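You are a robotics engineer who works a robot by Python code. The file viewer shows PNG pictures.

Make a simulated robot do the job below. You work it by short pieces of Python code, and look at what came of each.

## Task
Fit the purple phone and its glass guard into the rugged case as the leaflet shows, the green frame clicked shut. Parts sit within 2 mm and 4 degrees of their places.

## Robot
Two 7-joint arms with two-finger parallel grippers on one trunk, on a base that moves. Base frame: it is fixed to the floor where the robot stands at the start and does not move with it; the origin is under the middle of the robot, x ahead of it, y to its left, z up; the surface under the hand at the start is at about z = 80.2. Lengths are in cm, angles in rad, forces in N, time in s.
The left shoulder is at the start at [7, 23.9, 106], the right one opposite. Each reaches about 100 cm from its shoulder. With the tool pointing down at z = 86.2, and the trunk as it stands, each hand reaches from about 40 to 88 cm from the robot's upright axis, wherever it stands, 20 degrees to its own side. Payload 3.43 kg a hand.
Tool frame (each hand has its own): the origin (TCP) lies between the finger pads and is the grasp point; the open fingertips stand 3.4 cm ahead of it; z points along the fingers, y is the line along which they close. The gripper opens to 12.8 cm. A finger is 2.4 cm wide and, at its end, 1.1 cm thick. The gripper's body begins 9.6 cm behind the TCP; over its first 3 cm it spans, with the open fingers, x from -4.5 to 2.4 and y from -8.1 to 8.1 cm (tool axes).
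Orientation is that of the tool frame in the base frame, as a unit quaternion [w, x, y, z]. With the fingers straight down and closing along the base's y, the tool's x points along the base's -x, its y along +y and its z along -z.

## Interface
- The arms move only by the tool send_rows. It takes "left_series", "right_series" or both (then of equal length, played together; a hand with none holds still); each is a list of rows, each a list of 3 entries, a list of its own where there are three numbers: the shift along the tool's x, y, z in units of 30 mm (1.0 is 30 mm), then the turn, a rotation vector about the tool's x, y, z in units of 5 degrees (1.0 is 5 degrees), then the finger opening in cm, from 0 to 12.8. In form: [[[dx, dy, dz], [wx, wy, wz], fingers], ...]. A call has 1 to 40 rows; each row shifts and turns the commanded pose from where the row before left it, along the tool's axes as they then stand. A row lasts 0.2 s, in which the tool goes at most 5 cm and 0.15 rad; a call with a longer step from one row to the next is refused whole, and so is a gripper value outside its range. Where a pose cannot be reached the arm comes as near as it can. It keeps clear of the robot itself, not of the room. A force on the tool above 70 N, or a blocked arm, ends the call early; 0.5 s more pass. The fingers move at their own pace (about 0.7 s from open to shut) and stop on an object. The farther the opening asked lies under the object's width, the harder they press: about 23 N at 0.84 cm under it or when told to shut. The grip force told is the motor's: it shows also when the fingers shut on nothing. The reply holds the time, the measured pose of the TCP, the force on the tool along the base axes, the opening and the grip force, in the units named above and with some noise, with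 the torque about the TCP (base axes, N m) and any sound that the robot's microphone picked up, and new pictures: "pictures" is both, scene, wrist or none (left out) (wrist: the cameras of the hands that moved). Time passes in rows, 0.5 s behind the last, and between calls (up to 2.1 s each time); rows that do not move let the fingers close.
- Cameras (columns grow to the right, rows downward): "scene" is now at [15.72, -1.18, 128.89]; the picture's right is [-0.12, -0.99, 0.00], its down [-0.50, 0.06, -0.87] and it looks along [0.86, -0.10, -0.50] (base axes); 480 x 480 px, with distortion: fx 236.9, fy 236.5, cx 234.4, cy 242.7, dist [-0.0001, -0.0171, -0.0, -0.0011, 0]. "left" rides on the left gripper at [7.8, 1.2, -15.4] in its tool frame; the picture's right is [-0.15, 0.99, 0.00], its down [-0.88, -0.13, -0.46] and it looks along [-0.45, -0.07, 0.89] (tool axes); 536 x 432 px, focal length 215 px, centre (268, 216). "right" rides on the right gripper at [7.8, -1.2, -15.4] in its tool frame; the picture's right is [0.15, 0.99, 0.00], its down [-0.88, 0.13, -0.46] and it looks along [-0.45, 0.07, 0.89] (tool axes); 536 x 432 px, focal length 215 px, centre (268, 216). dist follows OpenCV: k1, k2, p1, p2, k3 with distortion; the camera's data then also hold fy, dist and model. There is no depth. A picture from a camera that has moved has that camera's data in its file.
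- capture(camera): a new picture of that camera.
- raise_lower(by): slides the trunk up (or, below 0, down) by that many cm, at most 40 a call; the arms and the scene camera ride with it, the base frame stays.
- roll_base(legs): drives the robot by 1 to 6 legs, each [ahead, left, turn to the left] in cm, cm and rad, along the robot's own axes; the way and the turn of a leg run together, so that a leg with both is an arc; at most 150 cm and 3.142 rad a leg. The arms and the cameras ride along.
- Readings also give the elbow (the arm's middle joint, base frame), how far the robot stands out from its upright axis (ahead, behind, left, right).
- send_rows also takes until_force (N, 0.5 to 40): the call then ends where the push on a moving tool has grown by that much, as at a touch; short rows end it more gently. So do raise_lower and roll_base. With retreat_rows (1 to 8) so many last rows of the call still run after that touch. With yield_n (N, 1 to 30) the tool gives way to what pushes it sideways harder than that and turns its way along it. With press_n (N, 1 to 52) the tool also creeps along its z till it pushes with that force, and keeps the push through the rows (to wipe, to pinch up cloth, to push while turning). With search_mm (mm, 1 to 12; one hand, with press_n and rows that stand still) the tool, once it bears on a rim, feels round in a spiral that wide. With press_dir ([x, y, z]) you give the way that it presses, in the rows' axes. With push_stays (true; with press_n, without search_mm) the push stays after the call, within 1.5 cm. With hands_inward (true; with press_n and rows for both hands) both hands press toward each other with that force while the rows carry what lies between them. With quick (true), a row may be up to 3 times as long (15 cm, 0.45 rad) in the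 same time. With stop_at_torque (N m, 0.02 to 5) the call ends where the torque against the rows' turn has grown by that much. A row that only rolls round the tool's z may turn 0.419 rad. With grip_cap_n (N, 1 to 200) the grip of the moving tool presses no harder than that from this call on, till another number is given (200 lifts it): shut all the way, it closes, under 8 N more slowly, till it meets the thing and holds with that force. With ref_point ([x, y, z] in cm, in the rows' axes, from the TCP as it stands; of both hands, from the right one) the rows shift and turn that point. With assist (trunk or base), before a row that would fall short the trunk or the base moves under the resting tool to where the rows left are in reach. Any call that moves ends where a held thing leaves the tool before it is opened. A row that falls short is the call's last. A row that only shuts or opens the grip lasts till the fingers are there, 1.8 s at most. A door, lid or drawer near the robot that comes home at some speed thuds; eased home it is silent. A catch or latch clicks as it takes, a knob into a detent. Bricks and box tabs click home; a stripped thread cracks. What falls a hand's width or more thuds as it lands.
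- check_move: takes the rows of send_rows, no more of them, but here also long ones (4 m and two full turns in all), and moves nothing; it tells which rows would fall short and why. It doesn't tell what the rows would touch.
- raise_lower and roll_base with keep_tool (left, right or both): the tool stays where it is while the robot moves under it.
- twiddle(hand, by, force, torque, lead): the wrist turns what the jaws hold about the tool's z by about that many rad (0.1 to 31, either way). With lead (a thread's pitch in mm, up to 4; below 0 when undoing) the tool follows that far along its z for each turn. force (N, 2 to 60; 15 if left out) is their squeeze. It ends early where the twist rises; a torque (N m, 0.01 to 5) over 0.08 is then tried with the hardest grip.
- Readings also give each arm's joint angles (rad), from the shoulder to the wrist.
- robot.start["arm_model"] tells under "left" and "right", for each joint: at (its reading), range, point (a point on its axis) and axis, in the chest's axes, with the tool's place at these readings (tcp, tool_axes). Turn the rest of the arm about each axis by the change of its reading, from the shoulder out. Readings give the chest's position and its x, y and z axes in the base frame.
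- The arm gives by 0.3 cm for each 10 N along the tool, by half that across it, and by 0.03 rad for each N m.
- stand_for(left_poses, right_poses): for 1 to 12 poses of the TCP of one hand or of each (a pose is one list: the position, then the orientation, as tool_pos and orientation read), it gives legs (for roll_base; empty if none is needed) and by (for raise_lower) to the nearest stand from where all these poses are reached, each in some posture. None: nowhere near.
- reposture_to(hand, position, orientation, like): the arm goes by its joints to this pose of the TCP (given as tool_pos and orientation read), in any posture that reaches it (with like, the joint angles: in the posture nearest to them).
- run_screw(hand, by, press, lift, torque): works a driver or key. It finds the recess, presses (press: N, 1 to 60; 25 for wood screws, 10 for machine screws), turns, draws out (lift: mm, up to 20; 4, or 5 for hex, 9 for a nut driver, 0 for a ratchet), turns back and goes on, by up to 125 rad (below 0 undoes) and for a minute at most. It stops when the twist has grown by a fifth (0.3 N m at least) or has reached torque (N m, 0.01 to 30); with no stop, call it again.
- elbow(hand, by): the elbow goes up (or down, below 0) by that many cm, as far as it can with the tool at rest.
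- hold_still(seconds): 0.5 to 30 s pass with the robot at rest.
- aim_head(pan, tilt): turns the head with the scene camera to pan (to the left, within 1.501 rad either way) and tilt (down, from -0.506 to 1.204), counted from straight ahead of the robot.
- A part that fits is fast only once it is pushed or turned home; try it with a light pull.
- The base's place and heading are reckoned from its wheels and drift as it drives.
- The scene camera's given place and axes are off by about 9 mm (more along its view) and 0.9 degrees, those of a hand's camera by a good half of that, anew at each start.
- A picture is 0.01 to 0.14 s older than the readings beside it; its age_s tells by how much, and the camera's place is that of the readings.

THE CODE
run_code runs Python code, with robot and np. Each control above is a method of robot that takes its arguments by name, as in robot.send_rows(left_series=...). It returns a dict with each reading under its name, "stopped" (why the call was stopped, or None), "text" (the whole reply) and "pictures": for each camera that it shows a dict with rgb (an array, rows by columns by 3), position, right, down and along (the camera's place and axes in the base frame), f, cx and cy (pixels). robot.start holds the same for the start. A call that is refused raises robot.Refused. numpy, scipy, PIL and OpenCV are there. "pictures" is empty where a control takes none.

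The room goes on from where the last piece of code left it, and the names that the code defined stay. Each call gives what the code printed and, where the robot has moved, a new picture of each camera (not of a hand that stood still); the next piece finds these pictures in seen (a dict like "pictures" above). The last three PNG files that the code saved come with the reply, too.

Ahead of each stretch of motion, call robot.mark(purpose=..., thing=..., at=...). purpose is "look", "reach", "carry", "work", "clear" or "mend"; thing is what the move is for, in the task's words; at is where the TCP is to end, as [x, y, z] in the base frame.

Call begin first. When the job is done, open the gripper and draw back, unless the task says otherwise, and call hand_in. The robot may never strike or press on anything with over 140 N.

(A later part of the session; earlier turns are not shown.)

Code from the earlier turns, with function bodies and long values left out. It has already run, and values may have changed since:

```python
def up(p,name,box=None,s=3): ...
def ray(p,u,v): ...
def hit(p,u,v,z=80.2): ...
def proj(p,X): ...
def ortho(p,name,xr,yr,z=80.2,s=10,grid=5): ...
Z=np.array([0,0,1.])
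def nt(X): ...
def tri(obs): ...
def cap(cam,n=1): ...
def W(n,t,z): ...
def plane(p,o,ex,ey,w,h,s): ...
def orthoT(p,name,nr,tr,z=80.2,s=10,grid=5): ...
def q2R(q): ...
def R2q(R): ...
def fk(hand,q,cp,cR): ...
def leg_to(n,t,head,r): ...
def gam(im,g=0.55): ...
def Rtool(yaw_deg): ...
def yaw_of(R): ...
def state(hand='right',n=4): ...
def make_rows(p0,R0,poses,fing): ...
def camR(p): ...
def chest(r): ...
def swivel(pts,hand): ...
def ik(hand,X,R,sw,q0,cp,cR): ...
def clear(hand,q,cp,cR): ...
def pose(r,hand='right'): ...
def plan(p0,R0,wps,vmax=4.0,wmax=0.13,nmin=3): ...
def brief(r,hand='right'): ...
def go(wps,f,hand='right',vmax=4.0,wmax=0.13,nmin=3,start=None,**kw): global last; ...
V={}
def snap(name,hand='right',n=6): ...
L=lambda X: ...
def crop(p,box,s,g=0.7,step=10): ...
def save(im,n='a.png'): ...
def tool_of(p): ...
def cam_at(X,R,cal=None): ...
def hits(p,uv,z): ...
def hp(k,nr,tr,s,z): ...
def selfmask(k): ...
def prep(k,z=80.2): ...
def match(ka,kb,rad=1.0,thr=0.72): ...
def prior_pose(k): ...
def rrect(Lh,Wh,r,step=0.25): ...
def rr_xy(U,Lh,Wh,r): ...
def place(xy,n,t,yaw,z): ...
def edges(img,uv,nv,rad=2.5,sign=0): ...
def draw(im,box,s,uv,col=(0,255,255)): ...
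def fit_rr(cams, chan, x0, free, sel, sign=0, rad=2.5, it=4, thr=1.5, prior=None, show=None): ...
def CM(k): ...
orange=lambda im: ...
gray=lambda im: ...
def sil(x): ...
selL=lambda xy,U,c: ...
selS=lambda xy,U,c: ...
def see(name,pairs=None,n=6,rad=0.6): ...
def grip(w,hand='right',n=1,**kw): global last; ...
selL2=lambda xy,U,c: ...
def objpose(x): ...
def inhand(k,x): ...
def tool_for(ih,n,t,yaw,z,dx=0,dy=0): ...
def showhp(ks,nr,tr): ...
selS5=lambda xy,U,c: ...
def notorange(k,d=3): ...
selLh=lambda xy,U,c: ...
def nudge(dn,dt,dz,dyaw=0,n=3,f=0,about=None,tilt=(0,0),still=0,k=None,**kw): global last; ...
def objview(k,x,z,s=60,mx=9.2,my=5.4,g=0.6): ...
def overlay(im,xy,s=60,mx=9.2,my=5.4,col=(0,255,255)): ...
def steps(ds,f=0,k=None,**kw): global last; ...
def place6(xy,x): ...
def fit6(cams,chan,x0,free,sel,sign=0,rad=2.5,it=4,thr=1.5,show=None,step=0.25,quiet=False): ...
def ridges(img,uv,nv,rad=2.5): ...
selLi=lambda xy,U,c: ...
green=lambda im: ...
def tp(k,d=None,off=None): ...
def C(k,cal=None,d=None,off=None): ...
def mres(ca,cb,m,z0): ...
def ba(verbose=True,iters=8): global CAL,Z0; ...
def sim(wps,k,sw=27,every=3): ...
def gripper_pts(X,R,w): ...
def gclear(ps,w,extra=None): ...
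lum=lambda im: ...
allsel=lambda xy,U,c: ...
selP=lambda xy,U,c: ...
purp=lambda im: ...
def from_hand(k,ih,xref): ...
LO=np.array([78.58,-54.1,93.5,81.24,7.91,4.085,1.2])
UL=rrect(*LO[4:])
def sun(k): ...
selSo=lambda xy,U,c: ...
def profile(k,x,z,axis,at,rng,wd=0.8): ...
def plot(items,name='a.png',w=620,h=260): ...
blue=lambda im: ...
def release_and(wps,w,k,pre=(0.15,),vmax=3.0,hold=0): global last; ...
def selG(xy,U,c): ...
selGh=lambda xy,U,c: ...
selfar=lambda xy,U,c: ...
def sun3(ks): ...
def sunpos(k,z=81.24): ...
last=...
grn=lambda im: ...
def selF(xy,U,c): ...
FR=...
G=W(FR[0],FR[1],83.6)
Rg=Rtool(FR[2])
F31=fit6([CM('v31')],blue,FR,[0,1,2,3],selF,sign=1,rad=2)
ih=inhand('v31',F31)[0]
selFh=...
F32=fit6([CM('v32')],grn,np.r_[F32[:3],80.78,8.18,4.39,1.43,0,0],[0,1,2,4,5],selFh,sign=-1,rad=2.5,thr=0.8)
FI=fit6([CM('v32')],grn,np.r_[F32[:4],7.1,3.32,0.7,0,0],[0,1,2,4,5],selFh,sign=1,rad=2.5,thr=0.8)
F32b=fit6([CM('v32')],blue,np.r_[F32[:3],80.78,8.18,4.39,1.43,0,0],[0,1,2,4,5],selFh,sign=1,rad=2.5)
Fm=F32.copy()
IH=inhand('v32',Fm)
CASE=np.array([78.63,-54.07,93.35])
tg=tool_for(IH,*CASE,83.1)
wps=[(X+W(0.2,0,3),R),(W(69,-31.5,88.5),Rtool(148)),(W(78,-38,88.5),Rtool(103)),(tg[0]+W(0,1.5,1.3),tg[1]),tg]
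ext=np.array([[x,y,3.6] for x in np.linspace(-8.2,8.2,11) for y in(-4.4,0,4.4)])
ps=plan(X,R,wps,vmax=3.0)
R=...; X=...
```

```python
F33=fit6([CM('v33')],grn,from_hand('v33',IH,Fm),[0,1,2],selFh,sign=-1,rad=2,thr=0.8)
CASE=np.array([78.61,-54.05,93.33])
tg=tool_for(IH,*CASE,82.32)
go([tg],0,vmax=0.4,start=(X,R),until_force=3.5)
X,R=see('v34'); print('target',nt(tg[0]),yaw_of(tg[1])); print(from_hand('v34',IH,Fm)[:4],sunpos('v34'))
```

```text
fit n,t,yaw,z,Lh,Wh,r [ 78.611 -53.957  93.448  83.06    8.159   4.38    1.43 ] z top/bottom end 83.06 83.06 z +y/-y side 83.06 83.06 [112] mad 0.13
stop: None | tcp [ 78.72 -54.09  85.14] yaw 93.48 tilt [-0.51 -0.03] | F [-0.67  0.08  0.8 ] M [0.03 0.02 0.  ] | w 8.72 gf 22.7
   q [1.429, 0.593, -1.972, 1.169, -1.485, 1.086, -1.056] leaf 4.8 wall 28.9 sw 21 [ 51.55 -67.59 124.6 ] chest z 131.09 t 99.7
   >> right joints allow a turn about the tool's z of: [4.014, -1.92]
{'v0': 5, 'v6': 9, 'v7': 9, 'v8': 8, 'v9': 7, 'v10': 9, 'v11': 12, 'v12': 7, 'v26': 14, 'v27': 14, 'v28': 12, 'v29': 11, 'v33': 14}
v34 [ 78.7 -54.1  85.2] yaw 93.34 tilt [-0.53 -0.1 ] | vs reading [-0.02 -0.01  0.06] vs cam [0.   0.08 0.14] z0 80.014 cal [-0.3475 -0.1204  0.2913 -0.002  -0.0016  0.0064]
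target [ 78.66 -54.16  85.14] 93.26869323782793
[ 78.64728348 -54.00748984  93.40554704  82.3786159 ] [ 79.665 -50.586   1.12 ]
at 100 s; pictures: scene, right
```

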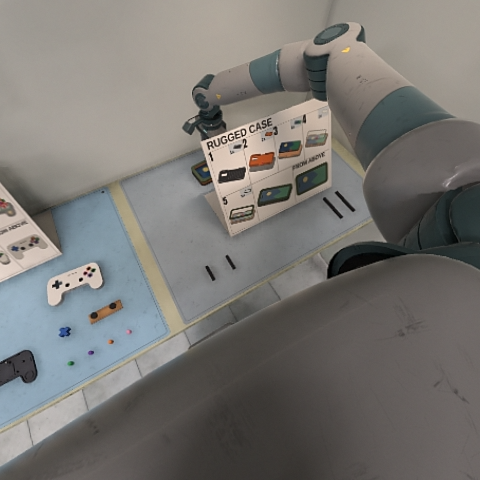

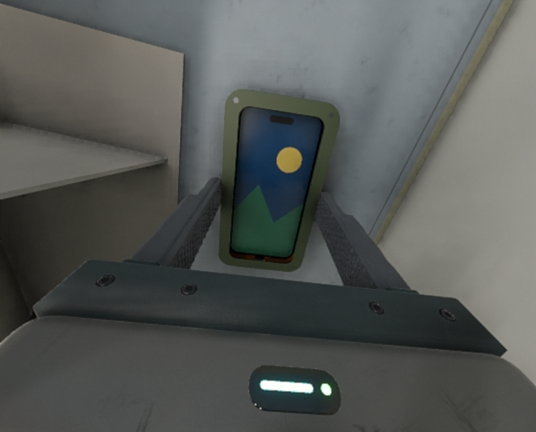

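```python
steps([(-0.04,-0.03,-0.1)]+[(0,0,-0.13)]*7,k='v34',until_force=5)
X,R=see('v35'); print(from_hand('v35',IH,Fm)[:4],sunpos('v35'))
for k in('v33','v34','v35'): y=fit6([CM(k)],grn,from_hand(k,IH,Fm),[0,1,2,3,7,8],selFh,sign=-1,rad=2,thr=0.8)
save(overlay(objview('v35',LO,81.35,70),rr_xy(UL,*LO[4:]),70))
```

```text
stop: stopped in row 8 (right hand): the force on the tool changed by as much as was asked; the commanded pose now lies on the row's line, as far along as the tool got | tcp [ 78.62 -53.88  84.42] yaw 93.48 tilt [-0.31  0.08] | F [0.17 1.33 0.2 ] M [ 0.01 -0.09 -0.02] | w 8.72 gf 22.9
   q [1.417, 0.59, -1.972, 1.162, -1.492, 1.075, -1.056] leaf 4.2 wall 29.1 sw 21 [ 51.55 -67.43 124.14] chest z 131.08 t 102.0
   >> right joints allow a turn about the tool's z of: [4.014, -1.92]
   >> heard: snap
   >> stopped in row 8 (right hand): the force on the tool changed by as much as was asked; the commanded pose now lies on the row's line, as far along as the tool got
{'v0': 4, 'v6': 9, 'v7': 11, 'v8': 7, 'v9': 8, 'v10': 7, 'v11': 10, 'v12': 10, 'v21': 4, 'v26': 8, 'v27': 13, 'v28': 14, 'v29': 8, 'v33': 8, 'v34': 7}
v35 [ 78.62 -54.1   84.43] yaw 93.36 tilt [-0.36  0.09] | vs reading [ 0.   -0.22  0.01] vs cam [ 0.02 -0.03  0.04] z0 80.013 cal [-0.3464 -0.1196  0.2919 -0.002  -0.0016  0.0064]
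[ 78.57989298 -53.99887155  93.42270959  81.60882394] [ 79.664 -50.617   1.12 ]
fit n,t,yaw,z,Lh,Wh,r [ 78.631 -53.961  93.502  83.045   8.159   4.38    1.43 ] z top/bottom end 83.15 82.94 z +y/-y side 83.11 82.98 [112] mad 0.07
fit n,t,yaw,z,Lh,Wh,r [ 78.674 -54.021  93.45   82.387   8.159   4.38    1.43 ] z top/bottom end 82.41 82.36 z +y/-y side 82.47 82.30 [112] mad 0.10
fit n,t,yaw,z,Lh,Wh,r [ 78.609 -54.014  93.49   81.617   8.159   4.38    1.43 ] z top/bottom end 81.68 81.56 z +y/-y side 81.68 81.56 [112] mad 0.10
at 102 s; pictures: scene, right, a.png
```

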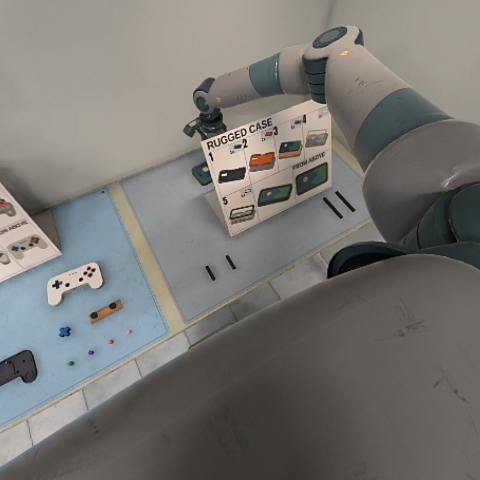

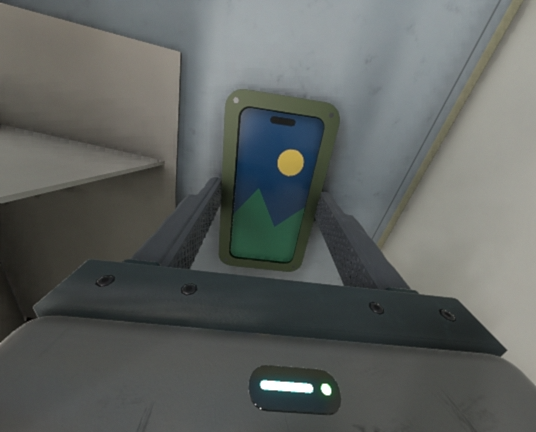

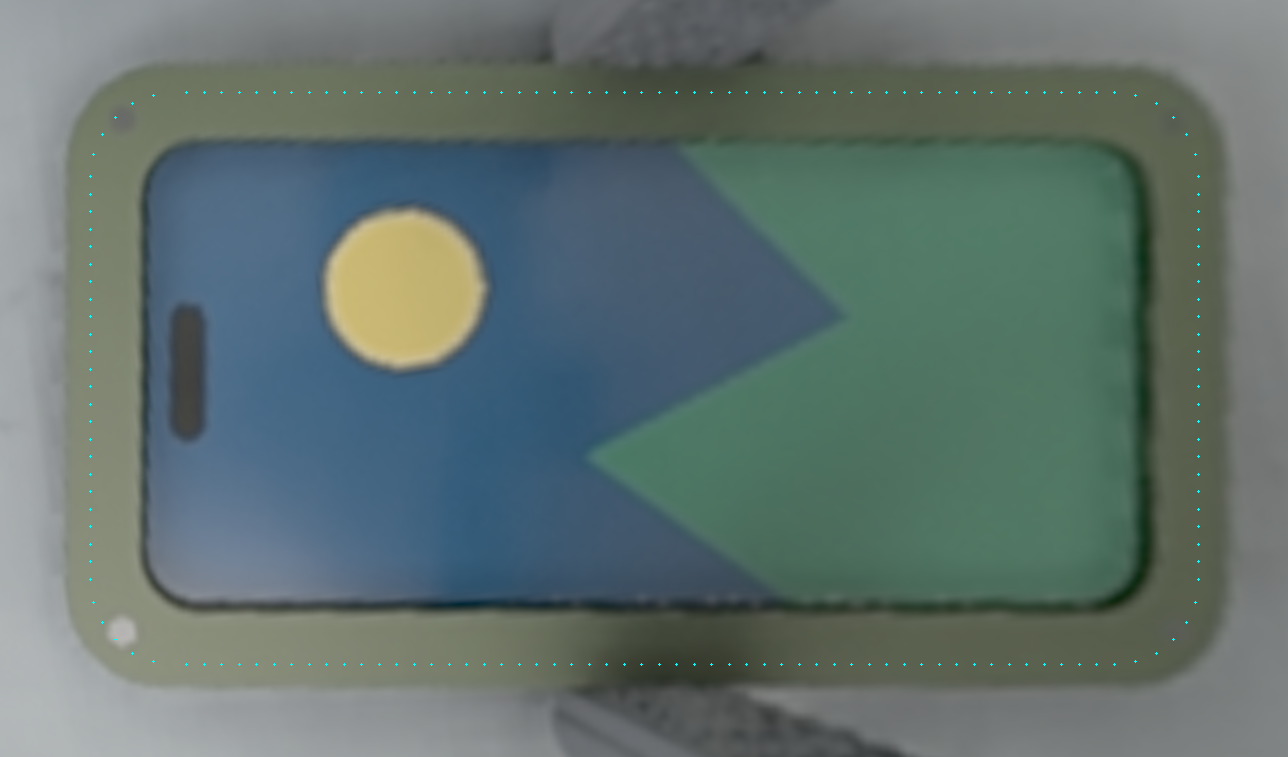

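```python
robot.mark(purpose="work",thing="press the green frame shut",at=L(X))
grip(0,n=7,press_n=22)
X,R=see('v36'); print(from_hand('v36',IH,Fm)[:4],sunpos('v36'))
y=fit6([CM('v36')],grn,from_hand('v36',IH,Fm),[0,1,2,3,7,8],selFh,sign=-1,rad=2,thr=0.8)
for k in('v35','v36'): print(k,np.round(sun(k)[0][0],2),np.round(sun(k)[0][1],2))
```

```text
stop: None | tcp [ 78.67 -53.99  84.38] yaw 93.48 tilt [-0.31  0.08] | F [-4.24 -0.05 22.4 ] M [0.02 0.1  0.03] | w 8.72 gf 22.7
   q [1.408, 0.583, -1.965, 1.138, -1.485, 1.077, -1.073] leaf 4.2 wall 29.5 sw 21 [ 51.43 -67.04 124.04] chest z 131.14 t 103.7
   >> left_mean force: [0.26, 0.11, 0.02]
   >> right_mean force: [-2.85, -0.55, 17.31]
   >> right joints allow a turn about the tool's z of: [4.014, -1.92]
{'v0': 5, 'v6': 11, 'v7': 9, 'v8': 9, 'v9': 9, 'v10': 6, 'v11': 11, 'v12': 10, 'v21': 5, 'v26': 8, 'v27': 14, 'v28': 14, 'v29': 8, 'v33': 7, 'v34': 7, 'v35': 26}
v36 [ 78.62 -54.11  84.36] yaw 93.42 tilt [-0.3   0.07] | vs reading [-0.06 -0.12 -0.02] vs cam [ 0.02 -0.02  0.03] z0 80.014 cal [-0.3447 -0.1194  0.2909 -0.0021 -0.0017  0.0064]
[ 78.57634314 -54.00080584  93.48511242  81.53583585] [ 79.651 -50.61    1.12 ]
fit n,t,yaw,z,Lh,Wh,r [ 78.59  -54.014  93.527  81.578   8.159   4.38    1.43 ] z top/bottom end 81.62 81.54 z +y/-y side 81.57 81.58 [112] mad 0.09
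v35 [290.14 162.13] [25.77 27.11]
v36 [290.17 162.24] [25.93 27.14]
at 104 s; pictures: scene
```

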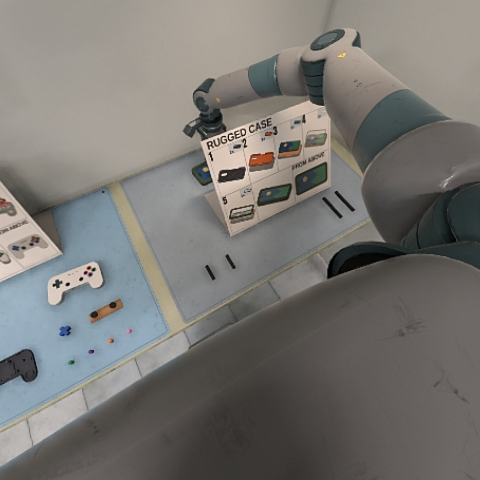

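```python
robot.mark(purpose="work",thing="light pull on the green frame to check the click",at=L(X+0.8*Z))
steps([(0,0,0.3)]*5+[(0,0,0)]*4,k='v36')
X,R=see('v37'); print(from_hand('v37',IH,Fm)[:4])
for k in('v35','v36','v37'): print(k,np.round(sun(k)[0][0],2),np.round(sun(k)[0][1],2))
Q2={c:cap(c,4) for c in('scene','left')}
save(np.hstack([crop(Q2['left'],(35,135,125,205),8,0.7,0),crop(Q2['scene'],(180,155,225,190),16,0.7,0)]),'a.png')
```

```text
stop: None | tcp [ 78.4  -54.07  84.84] yaw 93.37 tilt [-0.57  0.07] | F [ 0.14  0.39 -3.  ] M [-0.03 -0.04  0.03] | w 8.72 gf 22.5
   q [1.421, 0.593, -1.965, 1.166, -1.491, 1.084, -1.056] leaf 4.7 wall 28.9 sw 21 [ 51.59 -67.63 124.44] chest z 131.23 t 105.5
   >> left_mean force: [-0.11, 0.01, 0.02]
   >> right_mean force: [-0.13, 0.39, -2.78]
   >> right joints allow a turn about the tool's z of: [4.014, -1.92]
{'v0': 8, 'v6': 10, 'v7': 10, 'v8': 8, 'v9': 8, 'v10': 8, 'v11': 9, 'v12': 7, 'v26': 10, 'v27': 12, 'v28': 13, 'v29': 9, 'v33': 10, 'v34': 9, 'v35': 15, 'v36': 15}
v37 [ 78.57 -54.21  84.77] yaw 93.23 tilt [-0.48  0.14] | vs reading [ 0.17 -0.14 -0.07] vs cam [-0.04 -0.09  0.03] z0 80.015 cal [-0.3454 -0.1171  0.2913 -0.002  -0.0018  0.0064]
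[ 78.52067048 -54.10511685  93.29326635  81.94883699]
v35 [290.14 162.13] [25.77 27.11]
v36 [290.17 162.24] [25.93 27.14]
v37 [290.2  162.24] [25.92 27.14]
at 106 s; pictures: scene, right, a.png
```

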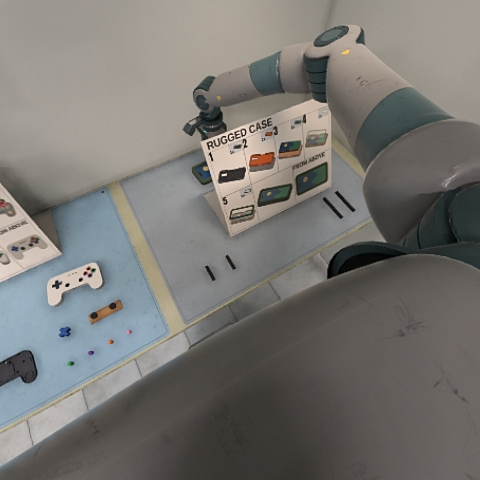

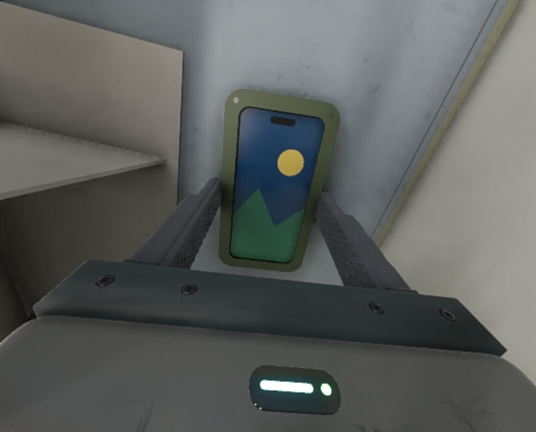

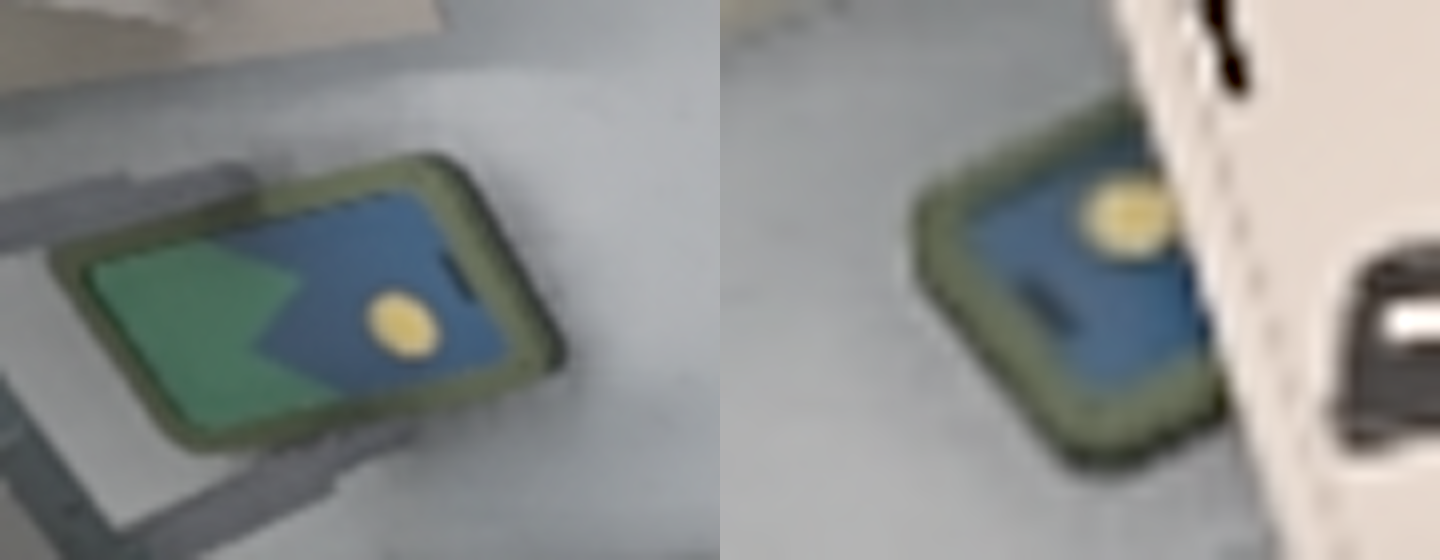

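```python
robot.mark(purpose="carry",thing="closed rugged case",at=L(X-0.4*Z))
steps([(0,0,-0.15)]*6,k='v37',until_force=4)
if last['stopped'] is not None or last['right_ft_force'][2]>-1:
    X=X-0.4*Z
    end=W(78,-44,101)
    robot.mark(purpose="clear",thing="closed rugged case",at=L(end))
    ps=plan(X,R,[(X+4*Z,R),(end,Rtool(93))],3.0); print(gclear(ps,10.8).min(0))
    rows=[[[0,0,0],[0,0,0],10.8]]*2+make_rows(X,R,ps,[10.8]*len(ps))
    last=robot.send_rows(right_series=rows); brief(last)
    X,R=see('v38')
    save(crop(V['v38'],(215,150,315,265),9,0.65,0),'a.png')
    Q3={c:cap(c,4) for c in('scene',)}
    save(np.hstack([crop(Q3['scene'],(0,80,400,400),1.6,0.9,0),crop(Q2['scene'],(0,80,400,400),1.6,0.9,0)]),'b.png')
    save(np.hstack([orthoT(C(k),None,(62,90),(-66,-38),z=80.1,s=22,grid=2) for k in('v12','v38')]),'c.png')
```

```text
stop: stopped in row 6 (right hand): the force on the tool changed by as much as was asked; the commanded pose now lies on the row's line, as far along as the tool got | tcp [ 78.57 -54.06  84.39] yaw 93.37 tilt [-0.41  0.03] | F [-0.5   0.33 -0.4 ] M [ 0.01 -0.06 -0.05] | w 8.72 gf 22.6
   q [1.414, 0.592, -1.965, 1.161, -1.494, 1.079, -1.058] leaf 4.2 wall 29.1 sw 21 [ 51.5  -67.44 124.09] chest z 131.11 t 107.3
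   >> right joints allow a turn about the tool's z of: [4.014, -1.92]
   >> stopped in row 6 (right hand): the force on the tool changed by as much as was asked; the commanded pose now lies on the row's line, as far along as the tool got
[ 4.3  4.3 45.8]
stop: None | tcp [ 77.96 -43.78 101.1 ] yaw 92.86 tilt [-0.16  0.04] | F [-0.86 -0.03 -0.3 ] M [0.01 0.03 0.03] | w 10.84 gf 0.0
   q [1.669, 0.541, -1.916, 1.408, -1.438, 1.295, -0.789] leaf 17.4 wall 31.0 sw 17 [ 53.14 -65.47 133.82] chest z 131.12 t 110.3
   >> right joints allow a turn about the tool's z of: [4.014, -2.094]
{'v0': 40, 'v1': 6, 'v5': 4, 'v6': 10, 'v7': 12, 'v8': 9, 'v9': 10, 'v10': 10, 'v11': 17, 'v12': 40, 'v13': 15, 'v17': 5, 'v18': 4, 'v19': 4, 'v20': 4, 'v21': 16, 'v22': 40, 'v23': 15, 'v24': 11, 'v25': 12, 'v26': 10, 'v27': 12, 'v28': 13, 'v29': 15, 'v30': 13, 'v31': 10, 'v32': 10, 'v33': 7, 'v34': 9, 'v35': 7, 'v36': 8, 'v37': 10}
v38 [ 77.94 -43.9  101.05] yaw 92.89 tilt [-0.14 -0.08] | vs reading [-0.02 -0.12 -0.05] vs cam [ 0.03 -0.11 -0.02] z0 80.014 cal [-0.3471 -0.1215  0.2892 -0.0019 -0.0016  0.0063]
at 110 s; pictures: scene, right, a.png, b.png, c.png
```

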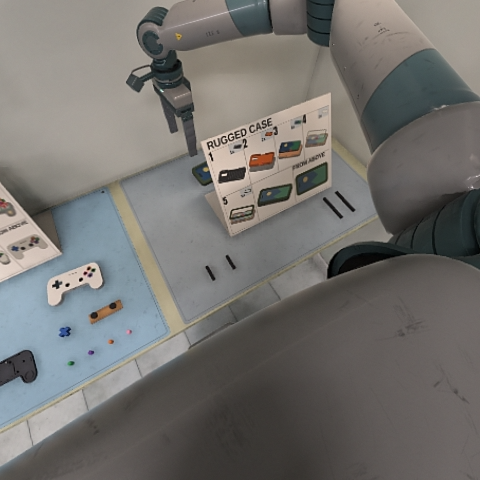

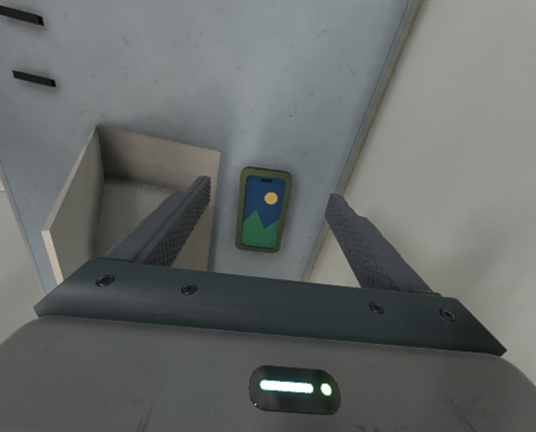

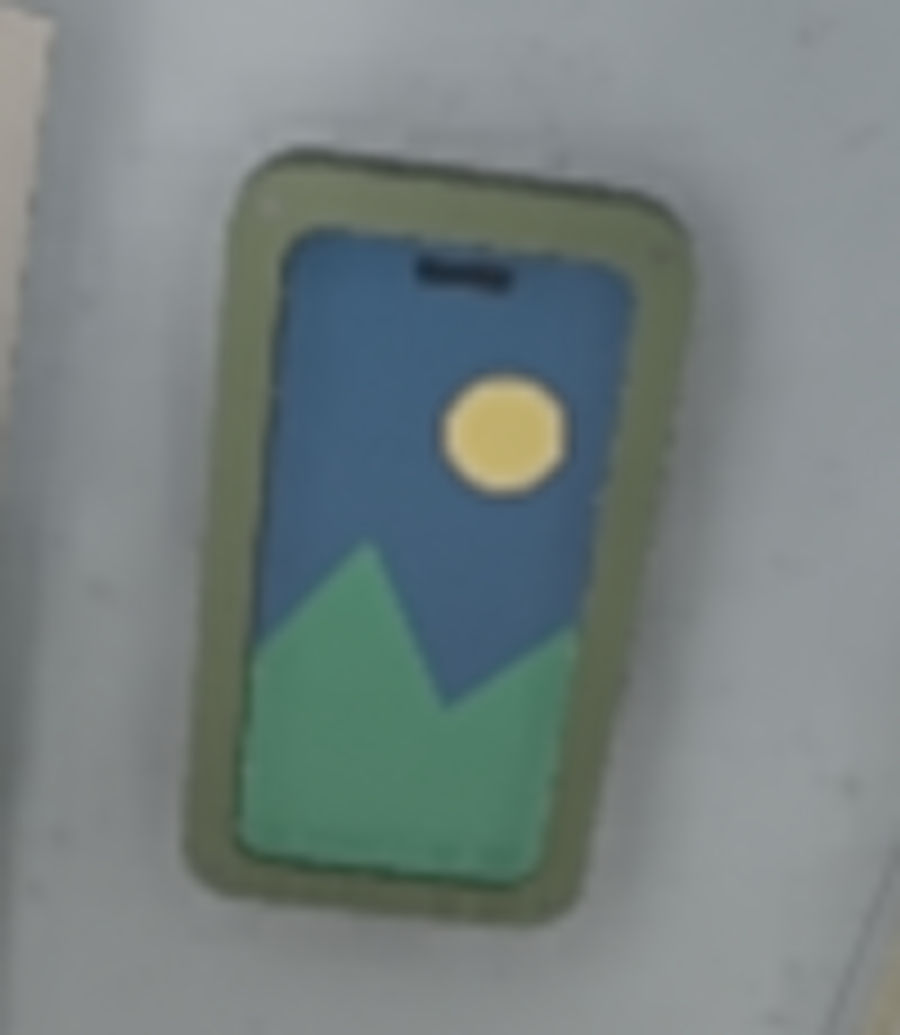

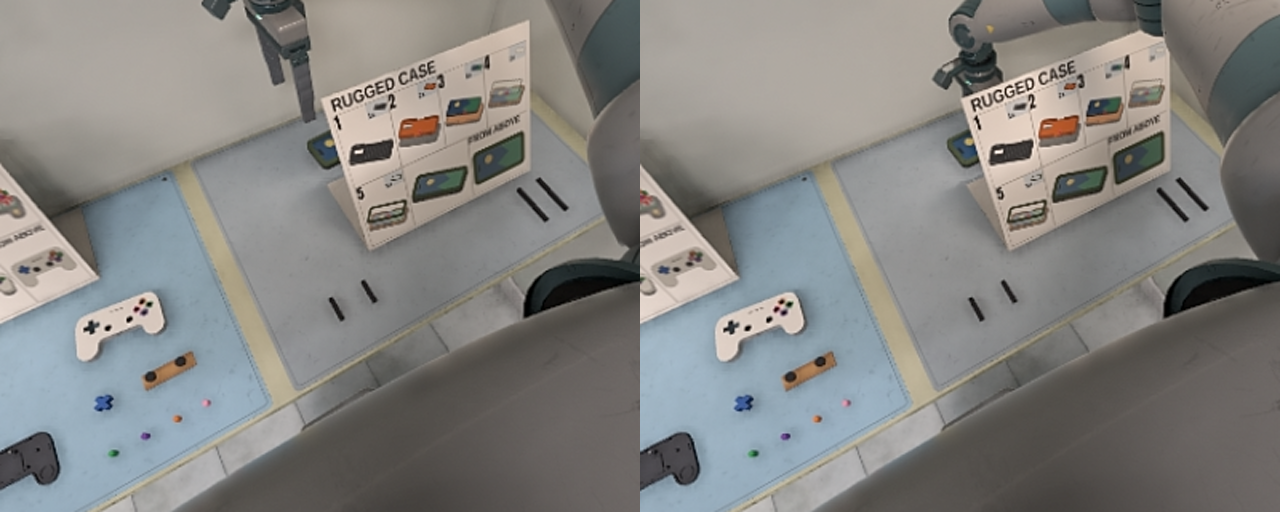

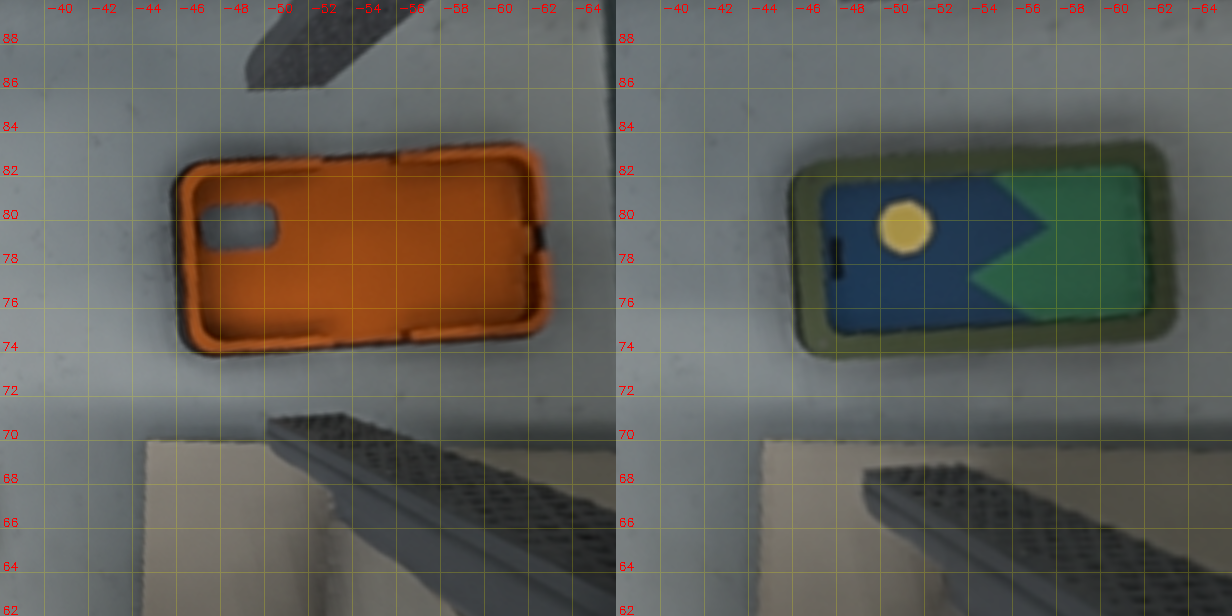

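Request:
hand_in()

```text
Handed in.
```

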